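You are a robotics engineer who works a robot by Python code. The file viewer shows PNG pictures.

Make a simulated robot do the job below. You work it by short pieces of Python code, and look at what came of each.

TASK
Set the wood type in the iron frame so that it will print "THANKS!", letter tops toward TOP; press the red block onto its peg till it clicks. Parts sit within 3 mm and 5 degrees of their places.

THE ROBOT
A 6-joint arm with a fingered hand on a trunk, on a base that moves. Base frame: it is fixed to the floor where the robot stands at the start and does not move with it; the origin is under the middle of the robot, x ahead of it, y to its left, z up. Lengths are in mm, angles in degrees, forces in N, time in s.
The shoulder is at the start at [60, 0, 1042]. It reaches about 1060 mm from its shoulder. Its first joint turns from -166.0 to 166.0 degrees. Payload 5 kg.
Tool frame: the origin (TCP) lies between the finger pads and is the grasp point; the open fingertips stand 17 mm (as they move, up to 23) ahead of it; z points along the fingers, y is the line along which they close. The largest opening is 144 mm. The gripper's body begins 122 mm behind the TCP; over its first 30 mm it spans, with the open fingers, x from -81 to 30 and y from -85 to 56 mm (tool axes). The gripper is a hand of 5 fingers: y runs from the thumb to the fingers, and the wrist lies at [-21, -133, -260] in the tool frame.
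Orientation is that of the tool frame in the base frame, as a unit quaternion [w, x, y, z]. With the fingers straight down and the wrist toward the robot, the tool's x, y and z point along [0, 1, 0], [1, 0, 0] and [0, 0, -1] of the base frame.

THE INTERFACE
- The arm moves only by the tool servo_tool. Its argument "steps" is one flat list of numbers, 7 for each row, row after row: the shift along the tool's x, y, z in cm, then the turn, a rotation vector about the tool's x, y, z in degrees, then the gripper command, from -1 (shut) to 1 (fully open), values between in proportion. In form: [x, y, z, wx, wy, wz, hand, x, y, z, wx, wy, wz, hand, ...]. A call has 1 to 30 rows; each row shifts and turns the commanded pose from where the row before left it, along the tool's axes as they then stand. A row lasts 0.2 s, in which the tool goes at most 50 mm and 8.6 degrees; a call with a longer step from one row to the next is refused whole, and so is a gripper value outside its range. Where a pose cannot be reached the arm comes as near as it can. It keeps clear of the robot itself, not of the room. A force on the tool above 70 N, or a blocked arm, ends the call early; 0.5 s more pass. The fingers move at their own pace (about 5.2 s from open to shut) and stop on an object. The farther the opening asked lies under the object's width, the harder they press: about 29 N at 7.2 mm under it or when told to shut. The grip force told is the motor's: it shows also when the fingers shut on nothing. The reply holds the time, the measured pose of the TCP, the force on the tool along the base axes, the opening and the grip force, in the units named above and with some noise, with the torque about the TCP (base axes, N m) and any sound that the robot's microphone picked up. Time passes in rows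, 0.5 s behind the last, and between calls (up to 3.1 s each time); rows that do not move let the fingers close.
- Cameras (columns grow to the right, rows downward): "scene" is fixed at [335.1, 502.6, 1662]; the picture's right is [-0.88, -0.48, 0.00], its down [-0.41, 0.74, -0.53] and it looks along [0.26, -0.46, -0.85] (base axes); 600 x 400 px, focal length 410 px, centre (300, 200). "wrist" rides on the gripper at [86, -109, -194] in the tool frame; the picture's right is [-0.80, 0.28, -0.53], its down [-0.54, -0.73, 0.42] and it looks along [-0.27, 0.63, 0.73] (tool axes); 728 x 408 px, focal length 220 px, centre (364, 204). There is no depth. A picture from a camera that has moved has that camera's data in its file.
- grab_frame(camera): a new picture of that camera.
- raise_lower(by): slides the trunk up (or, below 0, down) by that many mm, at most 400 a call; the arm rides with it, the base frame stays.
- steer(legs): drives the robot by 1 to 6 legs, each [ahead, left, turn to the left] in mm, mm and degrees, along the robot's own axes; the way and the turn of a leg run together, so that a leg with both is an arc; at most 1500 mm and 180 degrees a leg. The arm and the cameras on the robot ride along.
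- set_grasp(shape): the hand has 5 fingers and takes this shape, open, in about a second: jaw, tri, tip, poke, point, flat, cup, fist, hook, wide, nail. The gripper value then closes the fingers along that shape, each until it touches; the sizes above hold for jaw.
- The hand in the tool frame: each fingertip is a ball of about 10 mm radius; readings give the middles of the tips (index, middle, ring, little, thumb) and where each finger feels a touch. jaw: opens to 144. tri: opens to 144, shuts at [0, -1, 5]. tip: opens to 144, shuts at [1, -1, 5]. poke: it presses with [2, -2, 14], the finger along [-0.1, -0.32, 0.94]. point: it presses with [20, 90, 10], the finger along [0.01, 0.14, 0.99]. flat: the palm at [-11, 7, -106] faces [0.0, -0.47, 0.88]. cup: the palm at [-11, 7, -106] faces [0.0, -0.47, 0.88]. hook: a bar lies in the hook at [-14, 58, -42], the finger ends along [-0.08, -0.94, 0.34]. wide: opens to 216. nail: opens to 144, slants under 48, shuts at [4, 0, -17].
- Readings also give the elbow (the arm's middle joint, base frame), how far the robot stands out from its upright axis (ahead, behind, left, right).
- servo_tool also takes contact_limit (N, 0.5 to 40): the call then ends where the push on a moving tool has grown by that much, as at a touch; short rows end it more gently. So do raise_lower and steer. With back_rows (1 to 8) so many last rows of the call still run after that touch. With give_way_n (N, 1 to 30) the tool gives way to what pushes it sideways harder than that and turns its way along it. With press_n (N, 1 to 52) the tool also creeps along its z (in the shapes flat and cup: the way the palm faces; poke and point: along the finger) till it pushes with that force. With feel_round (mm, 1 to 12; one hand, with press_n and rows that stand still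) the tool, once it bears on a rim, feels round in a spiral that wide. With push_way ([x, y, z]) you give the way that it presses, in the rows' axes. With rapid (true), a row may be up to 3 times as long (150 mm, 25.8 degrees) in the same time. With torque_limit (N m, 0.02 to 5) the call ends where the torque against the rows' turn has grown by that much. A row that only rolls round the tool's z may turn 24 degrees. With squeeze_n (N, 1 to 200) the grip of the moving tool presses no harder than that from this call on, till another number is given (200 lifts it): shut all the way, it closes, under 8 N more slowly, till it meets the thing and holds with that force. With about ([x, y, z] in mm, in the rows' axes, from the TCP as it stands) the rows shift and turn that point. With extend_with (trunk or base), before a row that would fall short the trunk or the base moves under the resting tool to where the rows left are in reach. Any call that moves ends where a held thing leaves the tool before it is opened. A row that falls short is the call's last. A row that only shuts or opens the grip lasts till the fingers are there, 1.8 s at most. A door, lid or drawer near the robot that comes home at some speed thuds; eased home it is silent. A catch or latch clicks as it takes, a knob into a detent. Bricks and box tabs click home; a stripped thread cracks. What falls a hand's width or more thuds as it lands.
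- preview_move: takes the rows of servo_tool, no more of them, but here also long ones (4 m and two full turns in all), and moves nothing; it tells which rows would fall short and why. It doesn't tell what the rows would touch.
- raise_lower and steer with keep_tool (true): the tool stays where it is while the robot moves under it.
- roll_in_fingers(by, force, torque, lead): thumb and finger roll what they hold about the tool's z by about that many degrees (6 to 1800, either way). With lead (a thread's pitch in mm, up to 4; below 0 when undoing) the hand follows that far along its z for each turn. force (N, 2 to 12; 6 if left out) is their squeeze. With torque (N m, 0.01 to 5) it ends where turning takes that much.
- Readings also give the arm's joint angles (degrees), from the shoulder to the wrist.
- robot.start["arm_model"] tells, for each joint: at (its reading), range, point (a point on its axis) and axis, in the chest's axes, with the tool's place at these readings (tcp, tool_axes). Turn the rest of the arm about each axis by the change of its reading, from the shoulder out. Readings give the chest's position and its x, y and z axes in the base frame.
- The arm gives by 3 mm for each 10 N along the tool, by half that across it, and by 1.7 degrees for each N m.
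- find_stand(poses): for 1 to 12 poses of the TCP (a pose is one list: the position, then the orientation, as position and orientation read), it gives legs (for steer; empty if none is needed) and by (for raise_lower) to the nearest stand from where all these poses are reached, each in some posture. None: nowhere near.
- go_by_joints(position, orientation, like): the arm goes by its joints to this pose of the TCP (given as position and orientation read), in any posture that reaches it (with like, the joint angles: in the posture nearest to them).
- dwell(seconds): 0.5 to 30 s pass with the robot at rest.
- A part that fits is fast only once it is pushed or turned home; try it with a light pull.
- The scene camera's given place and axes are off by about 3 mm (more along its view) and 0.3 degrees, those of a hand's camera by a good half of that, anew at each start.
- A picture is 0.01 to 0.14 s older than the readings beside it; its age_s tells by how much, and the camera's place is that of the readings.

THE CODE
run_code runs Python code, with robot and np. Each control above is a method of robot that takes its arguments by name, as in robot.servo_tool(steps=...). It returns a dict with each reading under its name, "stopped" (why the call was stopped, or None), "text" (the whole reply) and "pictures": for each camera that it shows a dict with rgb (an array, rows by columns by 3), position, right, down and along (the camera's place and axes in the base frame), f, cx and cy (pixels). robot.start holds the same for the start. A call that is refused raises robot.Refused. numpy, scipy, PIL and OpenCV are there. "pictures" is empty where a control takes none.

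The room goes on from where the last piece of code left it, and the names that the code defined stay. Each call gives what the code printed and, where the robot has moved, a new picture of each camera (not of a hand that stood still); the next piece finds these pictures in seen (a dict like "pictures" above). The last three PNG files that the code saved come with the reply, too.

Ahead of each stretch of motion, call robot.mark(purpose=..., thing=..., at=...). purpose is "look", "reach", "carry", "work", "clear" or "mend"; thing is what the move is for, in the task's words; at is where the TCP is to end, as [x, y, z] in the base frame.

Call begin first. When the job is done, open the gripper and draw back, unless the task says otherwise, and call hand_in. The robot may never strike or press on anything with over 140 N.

Request:
begin()

```text
The code runs in /workdir/runs/start0.
time: 0.0
position: [371.6, -346.5, 985.4]
orientation: [0.0, 0.707, 0.707, 0.0]
force: [-0.4, 0.4, -0.6]
torque: [0.02, 0.03, -0.02]
width: 143.8
grasp_force: 0.0
shape: jaw
fingertips: [[9.4, 80.9, 5.1], [-16.4, 81.9, 6.0], [-39.2, 83.2, 0.5], [-61.1, 80.4, -25.9], [0.3, -82.9, 2.8]]
joint angles: [64.1, -2.4, 0.0, 119.3, 25.4, 62.5, -104.1]
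elbow: [69.6, -23.6, 1398.1]
trunk travel left (down, up): [-451.0, 139.0]
robot x, y, heading: [1.6, -1.5, 0.1]
stands out: [479.0, 319.0, 319.0, 435.0]
chest position: [0.1, 1.1, 1042.1]
chest axes: [[1.0, 0.0, -0.0002], [0.0, 1.0, 0.0005], [0.0002, -0.0005, 1.0]]
at 0 s; pictures: scene, wrist
```

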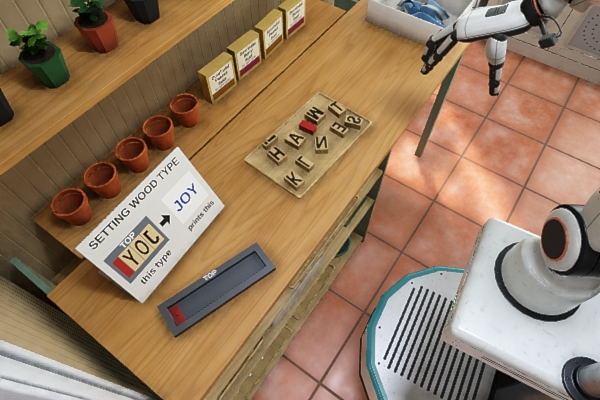

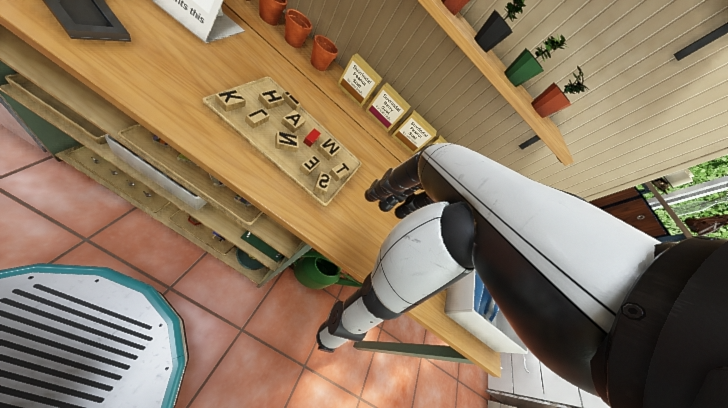

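```python
from PIL import Image
import cv2, json
print(robot.start.keys())
print(robot.start['arm_model'])
for k,v in robot.start['pictures'].items():
    print(k,{a:b for a,b in v.items() if a!='rgb'})
def crop(p,box,s,name):
    im=Image.fromarray(p['rgb'] if isinstance(p,dict) else p).crop(box)
    im=im.resize((int(im.width*s),int(im.height*s)),Image.LANCZOS); im.save(name)
S0=robot.start['pictures']['scene'];W0=robot.start['pictures']['wrist']
crop(S0,(230,80,390,210),7,'a.png')
crop(S0,(60,135,290,345),5,'b.png')
crop(W0,(190,65,380,215),6,'c.png')
```

```text
dict_keys(['stopped', 'text', 'time', 'position', 'orientation', 'force', 'torque', 'width', 'grasp_force', 'shape', 'fingertips', 'joint angles', 'elbow', 'trunk travel left (down, up)', 'robot x, y, heading', 'stands out', 'chest position', 'chest axes', 'pictures', 'arm_model'])
{'at': [64.12, -2.37, 0.0, 119.28, 25.45, 62.51, -104.09], 'range': [[-164.0, 164.0], [-84.0, 118.0], [0.0, 0.0], [2.0, 147.0], [-164.0, 164.0], [-164.0, 164.0], [-172.0, 172.0]], 'point': [[59.9, 0.4, -171.4], [59.8, 0.5, 0.3], [57.9, 4.5, 106.3], [70.5, -21.4, 355.3], [129.3, -142.7, 330.8], [237.9, -366.5, 204.7], [280.0, -366.6, 148.7]], 'axis': [[0.0002, -0.0005, -1.0], [0.8997, 0.4365, 0.0], [0.0, 0.0, 0.0], [0.8997, 0.4365, 0.0], [0.3893, -0.8024, -0.4523], [0.9717, -0.2114, 0.1056], [0.6013, -0.001, -0.799]], 'slides': [False, False, False, False, False, False, False], 'tcp': [371.1, -345.5, -55.6], 'tool_axes': [[0.0008, 1.0, -0.0007], [1.0, -0.0008, -0.0006], [-0.0006, -0.0007, -1.0]]}
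scene {'position': array([ 335.1,  502.6, 1662. ]), 'right': array([-0.8755, -0.4833,  0.    ]), 'down': array([-0.4098,  0.7422, -0.5303]), 'along': array([ 0.2563, -0.4642, -0.8478]), 'f': 409.6, 'cx': 300.0, 'cy': 200.0, 'age_s': 0.113}
wrist {'position': array([ 262.4, -259.8, 1179.9]), 'right': array([ 0.2837, -0.7961,  0.5345]), 'down': array([-0.726 , -0.5425, -0.4227]), 'along': array([ 0.6265, -0.2682, -0.7318]), 'f': 219.9, 'cx': 364.0, 'cy': 204.0, 'age_s': 0.027}
at 0 s; pictures: a.png, b.png, c.png
```

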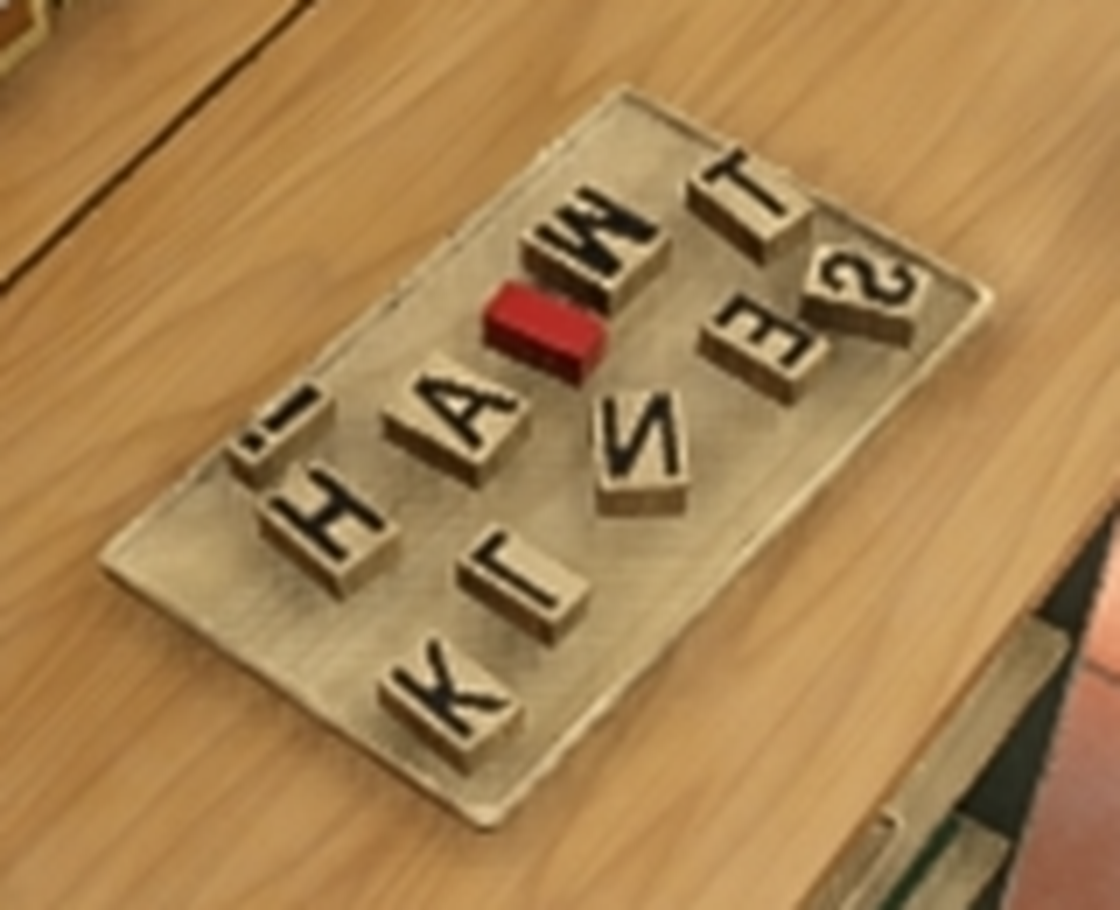

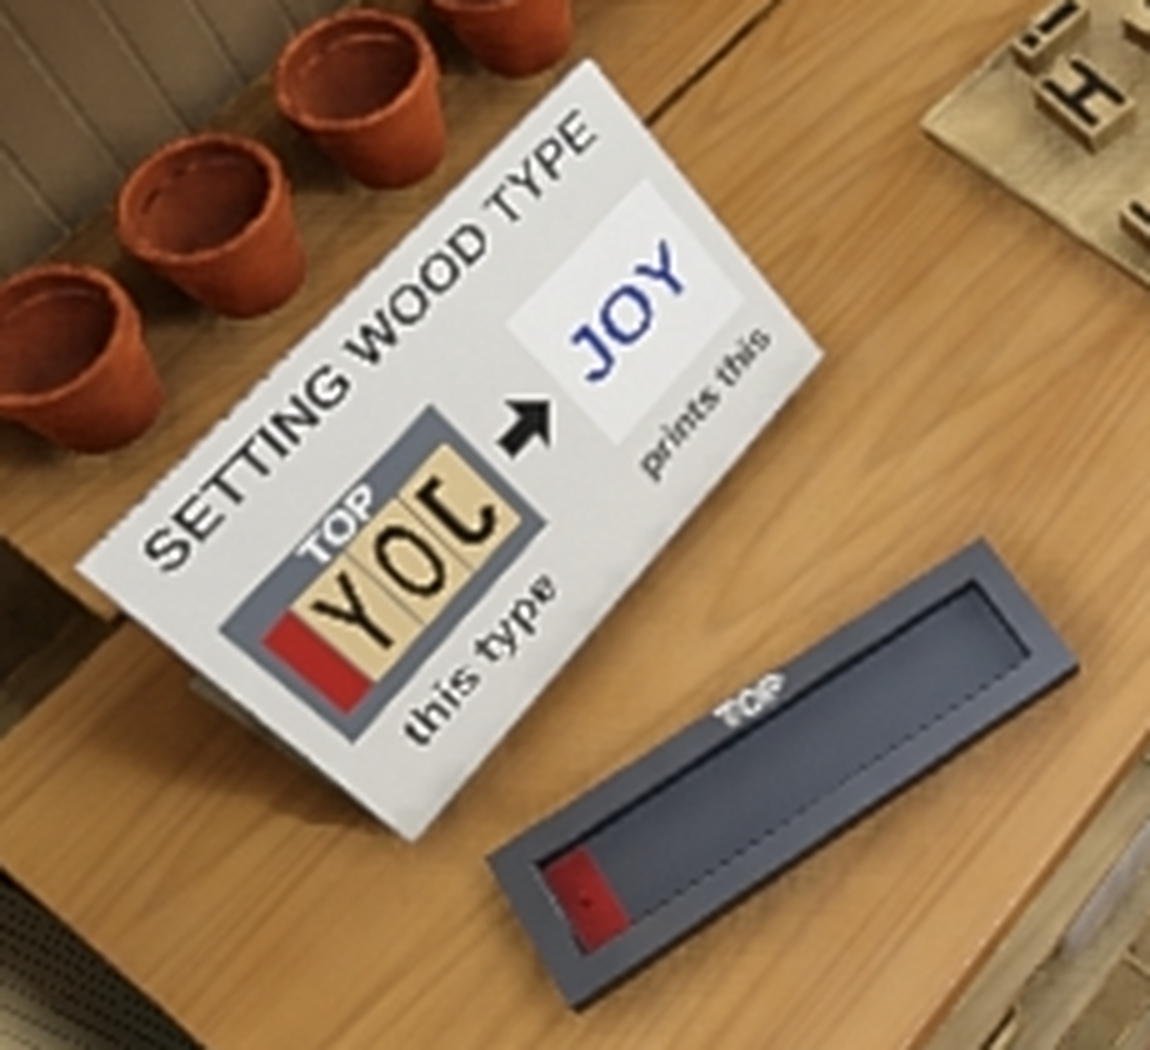

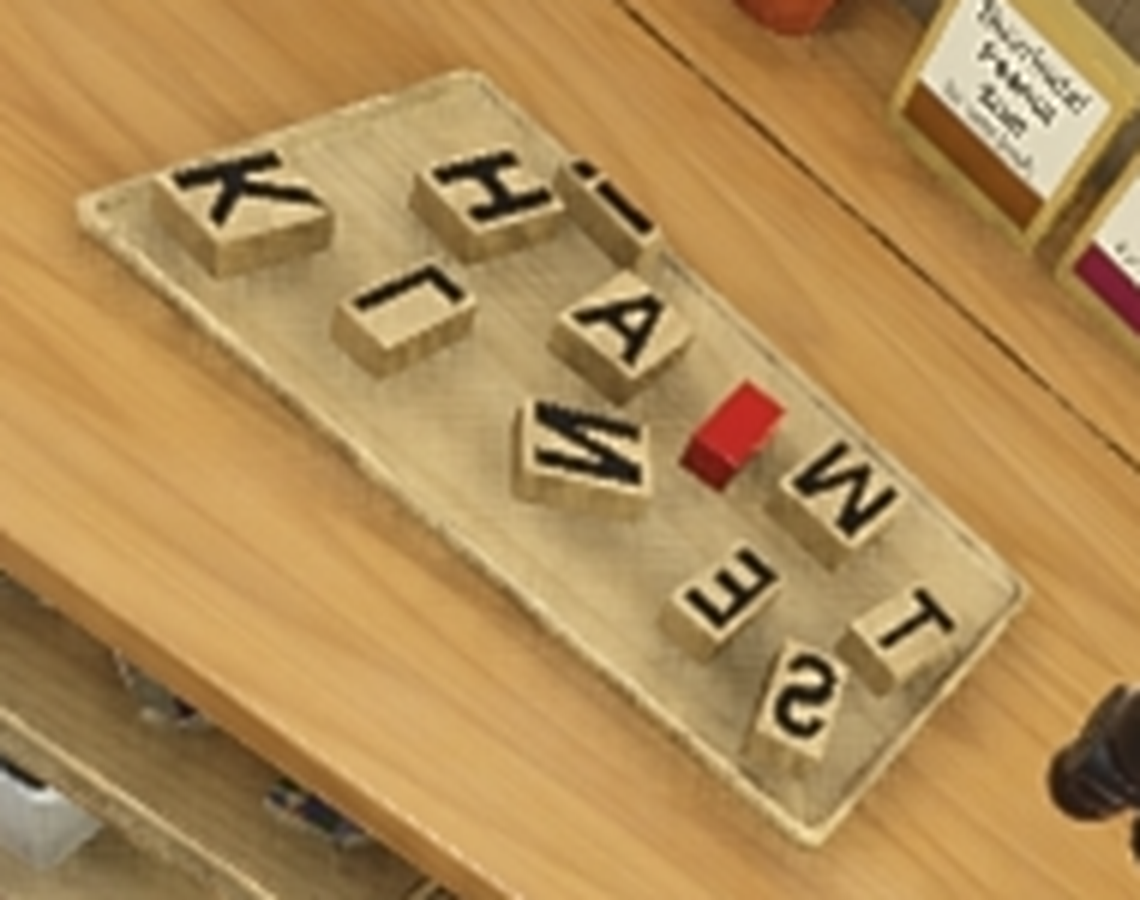

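```python
def avg(cam,n=8):
    ps=[robot.grab_frame(camera=cam)['pictures'][cam] for i in range(n)]
    p=dict(ps[-1]); p['rgb']=np.mean([q['rgb'].astype(float) for q in ps],0).round().astype(np.uint8)
    for k in ['position','right','down','along']: p[k]=np.mean([q[k] for q in ps],0)
    return p
S0=avg('scene');W0=avg('wrist')
def ray(p,u,v):
    d=np.array(p['along'])+np.array(p['right'])*(u-p['cx'])/p['f']+np.array(p['down'])*(v-p['cy'])/p['f']
    return np.array(p['position']),d/np.linalg.norm(d)
def onz(p,u,v,z):
    o,d=ray(p,u,v); return o+d*(z-o[2])/d[2]
def proj(p,X):
    X=np.asarray(X,float)-p['position']
    z=X@p['along']; return np.stack([p['cx']+p['f']*(X@p['right'])/z,p['cy']+p['f']*(X@p['down'])/z],-1)
def tri(obs):
    A=np.zeros((3,3));b=np.zeros(3);rs=[]
    for p,u,v in obs:
        o,d=ray(p,u,v);M=np.eye(3)-np.outer(d,d);A+=M;b+=M@o;rs.append((o,M))
    X=np.linalg.solve(A,b); return X,[round(float(np.linalg.norm(M@(X-o))),1) for o,M in rs]
sa=lambda x,y:(S0,230+x/7,80+y/7)
wc=lambda x,y:(W0,190+x/6,65+y/6)
for n,a,c in [('tray1',(485,825),(78,207)),('tray2',(102,560),(470,70)),('tray3',(625,88),(1026,592)),('tray4',(993,293),(815,843)),('dot',(252,440),(582,172)),('red',(545,322),(738,420)),('H',(326,514),(495,186)),('N',(640,437),(588,443)),('S',(865,281),(805,695))]:
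    print(n,*tri([sa(*a),wc(*c)]))
def ortho(p,z,x0,x1,y0,y1,s=4,name=None,grid=20):
    # up=+x, right=-y
    H=int((x1-x0)*s);W=int((y1-y0)*s)
    xx=x1-(np.arange(H)+.5)/s; yy=y1-(np.arange(W)+.5)/s
    X=np.stack(np.broadcast_arrays(xx[:,None],yy[None,:],z),-1)
    uv=proj(p,X).astype(np.float32)-0.5
    im=cv2.remap(p['rgb'],uv[...,0],uv[...,1],cv2.INTER_CUBIC)
    if grid:
        for x in range(int(np.ceil(x0/grid)*grid),int(x1)+1,grid):
            r=int((x1-x)*s);cv2.line(im,(0,r),(12,r),(0,0,255),1);cv2.putText(im,str(x),(14,r+4),0,.4,(0,0,255),1)
            for y in range(int(np.ceil(y0/grid)*grid),int(y1)+1,grid):
                cv2.circle(im,(int((y1-y)*s),r),1,(0,90,255),-1)
        for y in range(int(np.ceil(y0/grid)*grid),int(y1)+1,grid):
            c=int((y1-y)*s);cv2.line(im,(c,0),(c,12),(0,0,255),1);cv2.putText(im,str(y),(c-12,24),0,.4,(0,0,255),1)
    if name: Image.fromarray(im).save(name)
    return im
```

```text
tray1 [613.03901636   2.56568458 757.1638647 ] [0.5, 0.5]
tray2 [804.10400298 -30.69563072 759.35879818] [1.4, 1.4]
tray3 [ 743.18447878 -361.01045665  761.49627915] [2.1, 2.1]
tray4 [ 551.91239378 -327.73515958  763.12336976] [1.1, 1.1]
dot [774.5825635  -98.95670551 776.56422593] [2.5, 2.5]
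red [ 703.42036829 -211.82979449  776.59374861] [1.0, 1.0]
H [730.86079671 -82.09023673 776.80907166] [1.1, 1.1]
N [ 640.59019126 -175.01330383  778.61762964] [0.9, 0.9]
S [ 597.50686375 -294.54008248  778.0428429 ] [1.0, 1.0]
at 0 s; pictures: none, as the robot has not moved
```

```python
ortho(S0,777,540,820,-370,20,3,'a.png')
ortho(W0,777,540,820,-370,20,3,'b.png')
ortho(S0,765,540,820,110,480,3,'c.png');
```

```text
at 0 s; pictures: a.png, b.png, c.png
```

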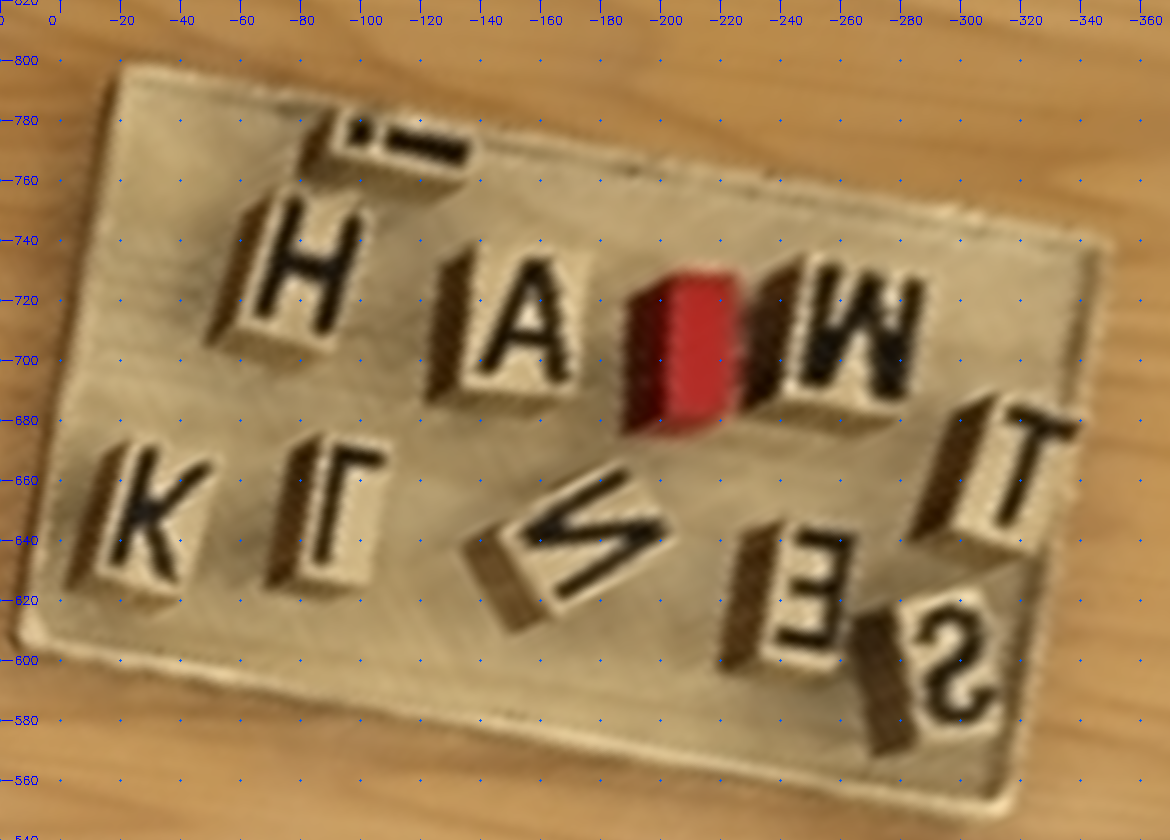

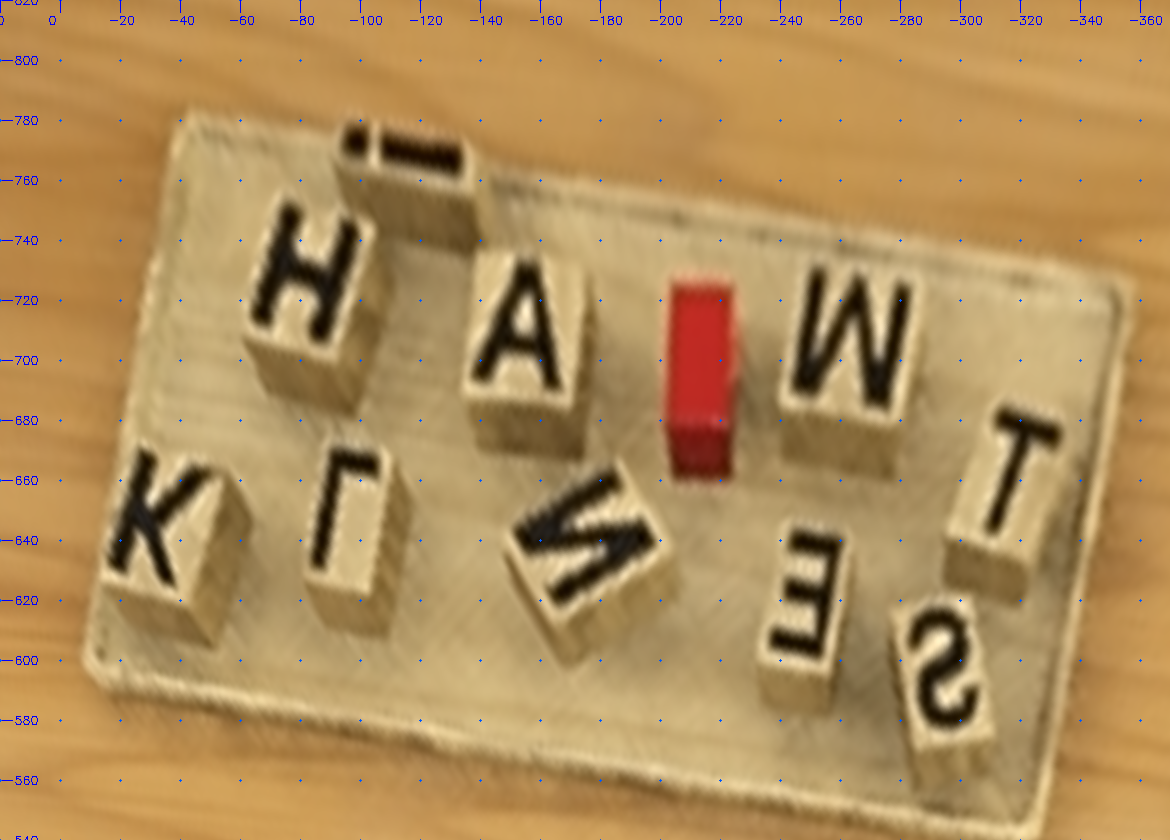

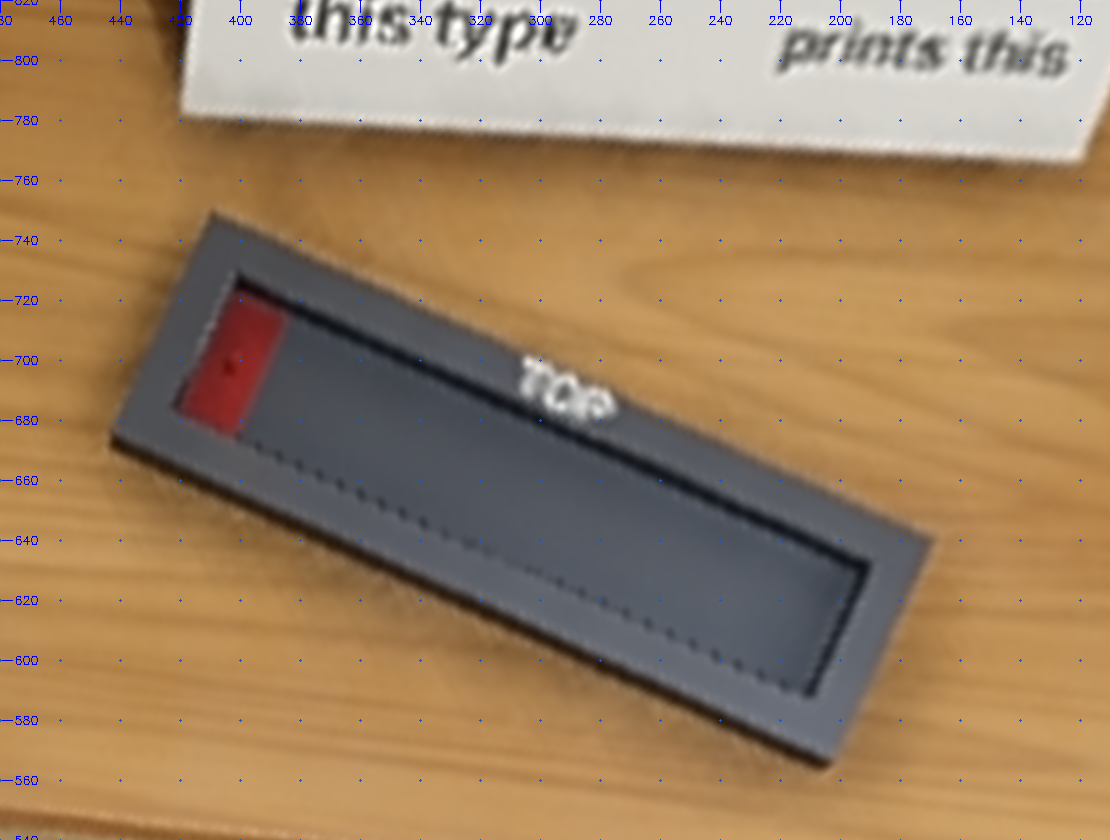

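```python
import time
from scipy.spatial.transform import Rotation as Rot, Slerp
from scipy.optimize import least_squares
np.set_printoptions(precision=2,suppress=True,linewidth=160)
AM=robot.start['arm_model']
def fk(q,allp=False):
    R=np.eye(3);t=np.zeros(3);pts=[]
    for i in range(7):
        a=np.array(AM['axis'][i]);p=np.array(AM['point'][i])
        pts.append(R@p+t)
        if np.linalg.norm(a)<.5: continue
        Ri=Rot.from_rotvec(a/np.linalg.norm(a)*np.radians(q[i]-AM['at'][i])).as_matrix()
        t=R@(p-Ri@p)+t;R=R@Ri
    c=np.array([0,0,1042.])
    P=R@np.array(AM['tcp'])+t+c; RR=R@np.array(AM['tool_axes']).T
    return (P,RR,np.array(pts)+c) if allp else (P,RR)
def Ryaw(yaw):
    c,s=np.cos(np.radians(yaw)),np.sin(np.radians(yaw))
    return np.array([[-s,c,0],[c,s,0],[0,0,-1.]]).T
def ik(P,R,q0):
    idx=[0,1,3,4,5,6]
    def f(x):
        q=np.zeros(7);q[idx]=x;p,r=fk(q)
        return np.r_[p-P,300*Rot.from_matrix(r@R.T).as_rotvec()]
    s=least_squares(f,np.array(q0)[idx]);q=np.zeros(7);q[idx]=s.x
    return q,np.linalg.norm(s.fun)
def track(q,a,b,n=15):
    for t in np.linspace(0,1,n)[1:]:
        v=np.array(a)*(1-t)+np.array(b)*t
        q,e=ik(v[:3],Ryaw(v[3]),q)
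    return q,e
q=np.array(AM['at']);cur=[371,-346,985,0]
for n,w in [('T',[660,-316,785,71]),('Tp',[615,213,785,65.5]),('!',[772,-115,785,-100]),('!p',[695,385,785,-24.5]),('H',[731,-83,785,-16]),('Hp',[628,240,785,-24.5]),('K90',[646,-32,850,70]),('K',[646,-32,785,163]),('Kp',[670,335,785,-24.5]),('K-',[646,-32,850,-110]),('K-',[646,-32,785,-197]),('Kp',[670,335,785,-24.5]),('S',[597,-296,785,13]),('T-',[660,-316,785,-109]),('Tp-',[615,213,785,-114.5])]:
    q,e=track(q,cur,w);cur=w;print(n,q,round(e,1))
r=robot.grab_frame(camera='wrist');print({k:v for k,v in r.items() if k!='pictures'})
```

```text
T [  37.93   64.33    0.     47.35    3.95  100.5  -148.8 ] 0.0
Tp [  -9.02   31.92    0.    105.68   49.09   41.28 -115.37] 0.0
! [ -1.57  60.26   0.    54.83 -64.45  91.57  87.06] 0.0
!p [-39.78  49.61   0.    74.28 -61.4   56.64  78.58] 0.0
H [  7.14  33.81   0.   102.44 -39.48  10.21  41.14] 0.0
Hp [-32.16  30.92   0.   107.39 -71.07  40.94  95.24] 0.0
K90 [  16.41   33.41    0.     92.01   24.05   71.07 -130.41] 0.0
K [   4.06   61.91    0.     51.8   -38.03  128.43 -213.88] 0.0
Kp [-37.67  42.15   0.    87.7  142.41 -50.43 -68.42] 0.0
K- [ -9.3   38.6    0.    83.37 176.83 -95.88 -19.7 ] 0.0
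K- [   4.06   61.92    0.     51.77  233.96 -128.45   58.11] 0.0
Kp [-37.67  42.15   0.    87.7  142.41 -50.43 -68.42] 0.0
S [  40.12   33.52    0.    102.95   48.89   39.63 -111.13] 0.0
T- [ 16.4   48.5    0.    76.34 -63.1   75.82  93.19] 0.0
Tp- [-30.11  54.03   0.    66.23 -56.51 111.18 113.83] 0.0
{'stopped': None, 'text': 'taken', 'taken': ''}
at 0 s; pictures: none, as the robot has not moved
```

```python
plan=[('T',[660,-316,785,71]),('Tp',[615,213,785,65.5]),('!',[772,-115,785,-100]),('!p',[695,385,785,-24.5]),('H',[731,-83,785,-16]),('Hp',[628,240,785,-24.5]),('A',[712,-154,785,-7]),('Ap',[642,272,785,-24.5]),('N',[640,-176,785,-55]),('Np',[657,305,785,-24.5]),('K',[646,-32,785,-197]),('Kp',[670,335,785,-24.5]),('S',[597,-296,785,13]),('Sp',[682,360,785,-24.5])]
for dz in [0,-130,-200]:
    print(dz)
    q=np.array(AM['at']);cur=[371,-346,985,0]
    for n,w in plan:
        w=np.array(w,float);w[2]-=dz;qs=[q]
        for t in np.linspace(0,1,30)[1:]:
            v=np.array(cur)*(1-t)+w*t;q,e=ik(v[:3],Ryaw(v[3]),q);qs.append(q)
        qs=np.array(qs);cur=w
        print(' ',n,q.round(0),round(e,1),'minJ5',qs[:,5].min().round(0),'maxstep',np.abs(np.diff(qs,axis=0)).max().round(0))
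crop(S0,(300,0,600,200),4,'a.png')
crop(W0,(20,0,260,110),5,'b.png')
crop(S0,(150,235,285,345),9,'c.png')
```

```text
0
  T [  38.   64.    0.   47.    4.  101. -149.] 0.0 minJ5 63.0 maxstep 6.0
  Tp [  -9.   32.    0.  106.   49.   41. -115.] 0.0 minJ5 41.0 maxstep 6.0
  ! [ -2.  60.   0.  55. -64.  92.  87.] 0.0 minJ5 3.0 maxstep 79.0
  !p [-40.  50.   0.  74. -61.  57.  79.] 0.0 minJ5 57.0 maxstep 3.0
  H [  7.  34.   0. 102. -39.  10.  41.] 0.0 minJ5 10.0 maxstep 8.0
  Hp [-32.  31.   0. 107. -71.  41.  95.] 0.0 minJ5 10.0 maxstep 7.0
  A [ 17.  34.   0. 102.  38.  11. -51.] 0.0 minJ5 5.0 maxstep 22.0
  Ap [-34.  34.   0. 101. -68.  44.  92.] 0.0 minJ5 5.0 maxstep 21.0
  N [  9.  28.   0. 112. -75.  32.  95.] 0.0 minJ5 32.0 maxstep 2.0
  Np [-36.  38.   0.  94. -66.  47.  88.] 0.0 minJ5 32.0 maxstep 2.0
  K [  4.  62.   0.  52. -38. 128. 146.] 0.0 minJ5 47.0 maxstep 4.0
  Kp [-38.  42.   0.  88. -64.  50.  85.] 0.0 minJ5 50.0 maxstep 4.0
  S [  40.   34.    0.  103. -311.   40.  249.] 0.0 minJ5 2.0 maxstep 68.0
  Sp [ -39.   46.    0.   81. -423.   53.  442.] 0.0 minJ5 2.0 maxstep 268.0
-130
  T [  38.   58.    0.   41.   -4.  116. -149.] 0.0 minJ5 63.0 maxstep 6.0
  Tp [  -9.   20.    0.  102.   31.   52. -100.] 0.0 minJ5 52.0 maxstep 7.0
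  ! [ -2.  53.   0.  50. -69. 105.  73.] 0.0 minJ5 21.0 maxstep 15.0
  !p [-40.  41.   0.  70. -58.  68.  64.] 0.0 minJ5 68.0 maxstep 4.0
  H [  7.  22.   0.  99. -21.  26.  13.] 0.0 minJ5 26.0 maxstep 4.0
  Hp [-32.  19.   0. 104. -59.  52.  73.] 0.0 minJ5 26.0 maxstep 3.0
  A [ 17.  22.   0.  99.   9.  27. -29.] 0.0 minJ5 23.0 maxstep 6.0
  Ap [-34.  23.   0.  98. -59.  55.  72.] 0.0 minJ5 23.0 maxstep 6.0
  N [  9.  15.   0. 109. -57.  43.  67.] 0.0 minJ5 43.0 maxstep 2.0
  Np [-36.  28.   0.  91. -59.  58.  70.] 0.0 minJ5 43.0 maxstep 2.0
  K [  4.  55.   0.  46. -57. 154. 129.] 0.0 minJ5 58.0 maxstep 6.0
  Kp [-38.  32.   0.  84. -59.  62.  68.] 0.0 minJ5 62.0 maxstep 6.0
  S [ 40.  22.   0. 100.  31.  51. -95.] 0.0 minJ5 19.0 maxstep 13.0
  Sp [-39.  36.   0.  78. -58.  65.  66.] 0.0 minJ5 19.0 maxstep 13.0
-200
  T [  38.   59.    0.   29.  -11.  129. -151.] 0.0 minJ5 63.0 maxstep 9.0
  Tp [ -9.  16.   0.  98.  24.  60. -94.] 0.0 minJ5 60.0 maxstep 10.0
  ! [ -2.  52.   0.  41. -75. 116.  63.] 0.0 minJ5 32.0 maxstep 11.0
  !p [-40.  38.   0.  65. -58.  76.  55.] 0.0 minJ5 76.0 maxstep 4.0
  H [  7.  18.   0.  94. -20.  36.   7.] 0.0 minJ5 36.0 maxstep 4.0
  Hp [-32.  14.   0.  99. -56.  60.  62.] 0.0 minJ5 36.0 maxstep 3.0
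  A [ 17.  18.   0.  94.   2.  36. -28.] 0.0 minJ5 33.0 maxstep 4.0
  Ap [-34.  19.   0.  93. -57.  63.  62.] 0.0 minJ5 33.0 maxstep 5.0
  N [  9.  11.   0. 104. -52.  51.  55.] 0.0 minJ5 51.0 maxstep 2.0
  Np [-36.  24.   0.  86. -57.  66.  61.] 0.0 minJ5 51.0 maxstep 2.0
  K [  4.  50.   0.  44. -81. 180. 105.] 10.4 minJ5 66.0 maxstep 14.0
  Kp [ -38.   29.    0.   79. -199.  291.  -82.] 0.0 minJ5 180.0 maxstep 18.0
  S [  40.   18.    0.   95. -125.  301. -238.] 0.0 minJ5 291.0 maxstep 9.0
  Sp [ -39.   33.    0.   73. -197.  287.  -82.] 0.0 minJ5 287.0 maxstep 9.0
at 0 s; pictures: a.png, b.png, c.png
```

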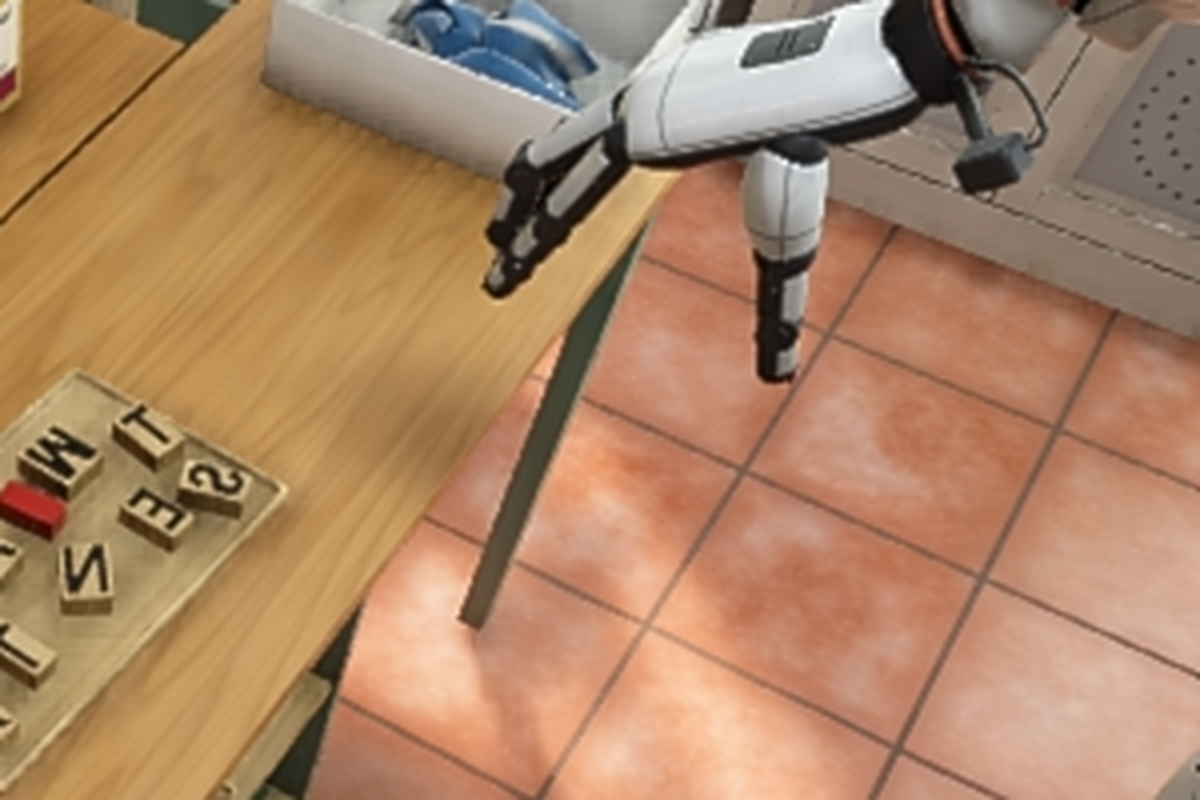

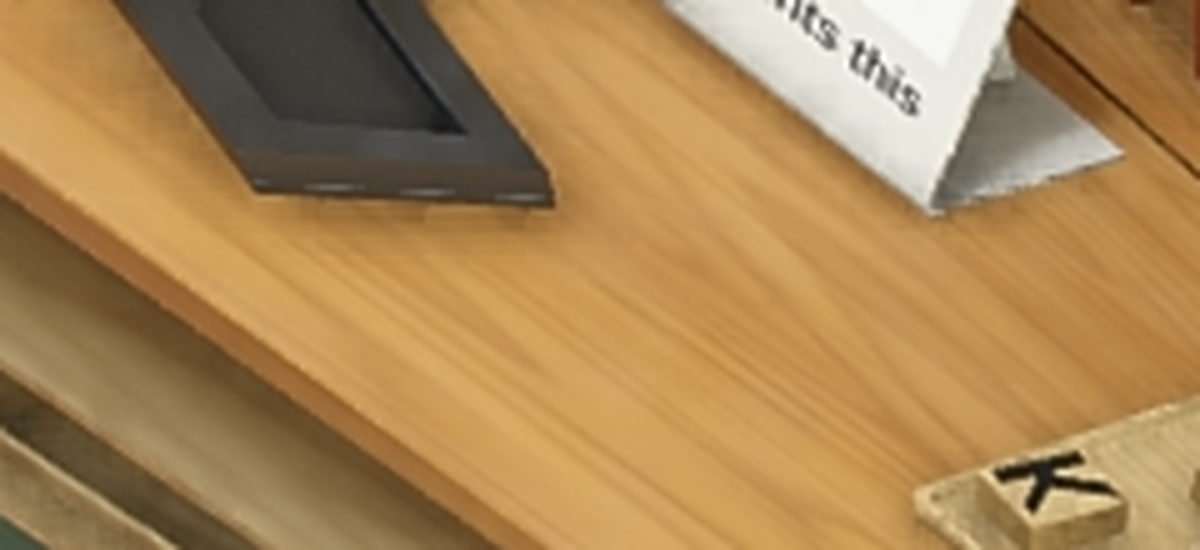

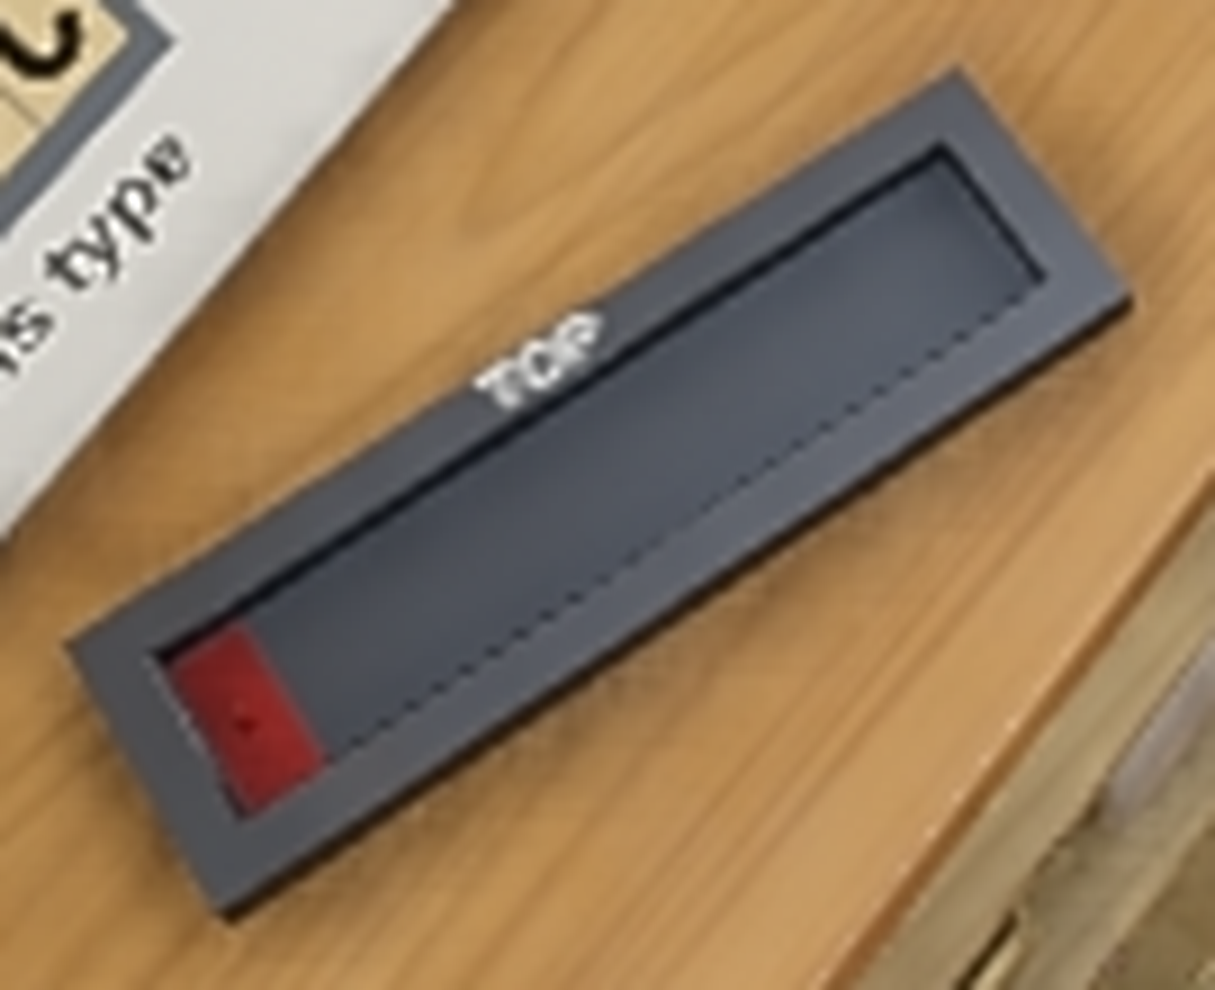

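```python
ST={'r':robot.start,'w':144.}
def pose(r=None):
    r=r or ST['r'];o=r['orientation']
    return np.array(r['position'],float),Rot.from_quat([o[1],o[2],o[3],o[0]]).as_matrix()
def yawof(R): return np.degrees(np.arctan2(R[1,1],R[0,1]))
def show(r=None):
    r=r or ST['r'];P,R=pose(r)
    print('P',P,'yaw %.2f'%yawof(R),'zax',(R[:,2]*57.3)[:2],'F',r['force'],'T',r['torque'],'w',r['width'],'gf',r['grasp_force'],'stop',r['stopped'])
    print('   tips',r['fingertips'][0],r['fingertips'][4],'q',r['joint angles'],{k:v for k,v in r.items() if k not in robot.start and k!='pictures'})
def g(w): return float(np.clip(w/72-1,-1,1))
def rows_from(poses,ws,start=None):
    P,R=start or pose();rows=[]
    for (p,r),w in zip(poses,ws):
        rows.append([*(R.T@(p-P)/10),*np.degrees(Rot.from_matrix(R.T@r).as_rotvec()),g(w)]);P,R=p,r
    return rows
def path(wps,v=40,av=7.5,blend=25):
    # wps: [x,y,z,yaw]; smooth path from the present pose
    P,R=pose();y0=yawof(R);y0+=360*round((ST.get('yaw',y0)-y0)/360)
    W=np.array([[*P,y0]]+[list(w) for w in wps],float)
    d=np.maximum(np.linalg.norm(np.diff(W[:,:3],axis=0),axis=1)/v,np.abs(np.diff(W[:,3]))/av)+1e-6
    s=np.r_[0,np.cumsum(d)];T=s[-1]
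    n=int(np.ceil(T+1.0)) if T>1.5 else int(np.ceil(T))
    sp=np.ones(n)
    if T>1.5: sp[0]=sp[-1]=.5
    u=np.cumsum(sp)/sp.sum()*T
    f=lambda t:np.array([np.interp(t,s,W[:,k]) for k in range(4)])
    out=[]
    for t in u:
        b=min(blend/v,t,max(T-t,0));out.append(np.mean([f(t+e) for e in np.linspace(-b,b,7)],0))
    return [(o[:3],Ryaw(o[3])) for o in out]
LOG=[]
def run(rows,**kw):
    for i in range(0,len(rows),30):
        r=robot.servo_tool(steps=[float(x) for row in rows[i:i+30] for x in row],**kw);ST['r']=r;LOG.append({k:v for k,v in r.items() if k!='pictures'})
        if r['stopped']:break
    show(r);return r
def go(wps,w=None,v=40,av=7.5,blend=25,hold=0,**kw):
    if w is not None: ST['w']=w
    ps=path(wps,v,av,blend);ps+= [ps[-1]]*hold
    rows=rows_from(ps,[ST['w']]*len(ps));ST['yaw']=wps[-1][3]
    return run(rows,**kw)
robot.mark(purpose='reach',thing='wood type T',at=[660,-316,785])
ST['r']=robot.set_grasp(shape='tip');print(ST['r']['text'])
ST['r']=robot.raise_lower(by=-100);show()
r=go([[660,-316,835,71]],w=42)
print(r['text'])
```

```text
time: 0.9
position: [371.5, -346.5, 985.7]
orientation: [0.001, 0.708, 0.706, 0.0]
force: [0.6, -0.4, 0.5]
torque: [-0.01, -0.01, 0.0]
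width: 140.0
grasp_force: 0.0
shape: tip
fingertips: [[0.3, 75.9, 6.0], [-13.1, -5.1, -61.0], [-36.1, -10.5, -75.6], [-52.0, -13.3, -79.4], [0.3, -82.9, 2.8]]
joint angles: [64.1, -2.5, 0.0, 119.3, 25.5, 62.4, -104.0]
elbow: [69.1, -21.9, 1396.7]
trunk travel left (down, up): [-451.0, 139.0]
robot x, y, heading: [1.6, -1.5, 0.1]
stands out: [461.0, 319.0, 319.0, 435.0]
chest position: [0.0, 1.1, 1042.1]
chest axes: [[1.0, 0.0, -0.0001], [0.0, 1.0, 0.0004], [0.0001, -0.0004, 1.0]]
P [ 371.4 -346.2  886.3] yaw 0.00 zax [0. 0.] F [0.2, -0.1, -0.6] T [0.01, 0.01, 0.06] w 140.0 gf 0.1 stop None
   tips [0.3, 75.9, 6.0] [0.3, -82.9, 2.8] q [64.2, -2.4, 0.0, 119.3, 25.4, 62.5, -104.1] {}
P [ 660.  -314.2  836. ] yaw 70.77 zax [-0.02 -0.11] F [0.4, 0.2, -0.6] T [0.04, -0.02, -0.01] w 40.9 gf 0.0 stop None
   tips [-0.5, 31.6, 6.1] [0.7, -32.5, 5.5] q [37.8, 56.0, 0.0, 41.0, -4.6, 117.2, -148.6] {"joints allow a turn about the tool's z of": [90.0, -10.0]}
time: 6.0
position: [660.0, -314.2, 836.0]
orientation: [0.0, 0.167, 0.986, -0.001]
force: [0.4, 0.2, -0.6]
torque: [0.04, -0.02, -0.01]
width: 40.9
grasp_force: 0.0
shape: tip
fingertips: [[-0.5, 31.6, 6.1], [-13.4, -6.5, -66.5], [-36.9, -10.7, -77.8], [-51.5, -11.3, -87.8], [0.7, -32.5, 5.5]]
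joint angles: [37.8, 56.0, 0.0, 41.0, -4.6, 117.2, -148.6]
elbow: [305.8, -193.0, 1107.7]
joints allow a turn about the tool's z of: [90.0, -10.0]
trunk travel left (down, up): [-351.0, 239.0]
robot x, y, heading: [1.6, -1.5, 0.1]
stands out: [754.0, 319.0, 319.0, 514.0]
chest position: [1.5, -2.0, 941.8]
chest axes: [[1.0, 0.0001, -0.0014], [0.0, 1.0, 0.0008], [0.0014, -0.0008, 1.0]]
at 6 s; pictures: scene, wrist
```

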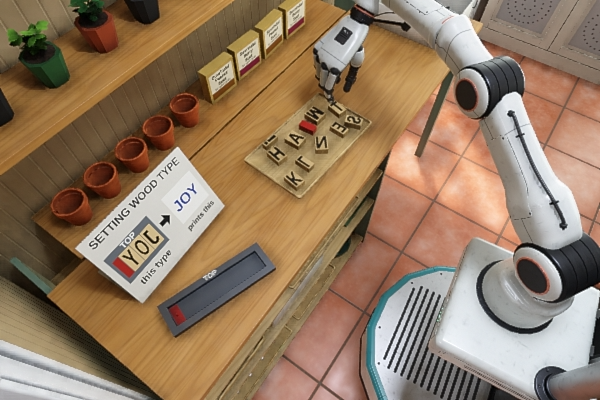

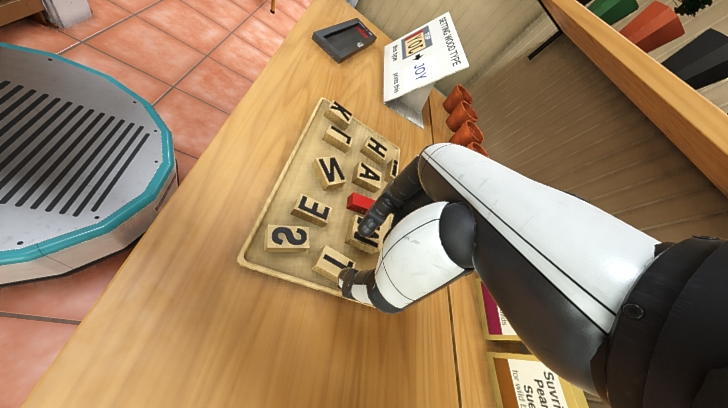

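```python
W1=avg('wrist');S1=avg('scene')
print({a:b for a,b in W1.items() if a!='rgb'})
crop(W1,(230,150,420,320),6,'a.png')
ortho(W1,777,540,820,-370,20,3,'b.png')
crop(S1,(290,20,390,140),8,'c.png')
ps=[robot.grab_frame(camera='wrist')['pictures']['wrist'] for i in range(4)]
for p in ps: print(p['position'],p['along'].tolist())
```

```text
{'position': array([ 541.9, -387.4, 1029.1]), 'right': array([0.85, 0.01, 0.53]), 'down': array([ 0.28, -0.86, -0.42]), 'along': array([ 0.46,  0.5 , -0.73]), 'f': 219.9, 'cx': 364.0, 'cy': 204.0, 'age_s': 0.035}
[ 541.9 -387.4 1029.1] [0.4583, 0.5018, -0.7335]
[ 541.9 -387.4 1029.1] [0.4583, 0.5018, -0.7335]
[ 541.9 -387.4 1029.1] [0.4583, 0.5018, -0.7335]
[ 541.9 -387.4 1029.1] [0.4583, 0.5018, -0.7335]
at 6 s; pictures: a.png, b.png, c.png
```

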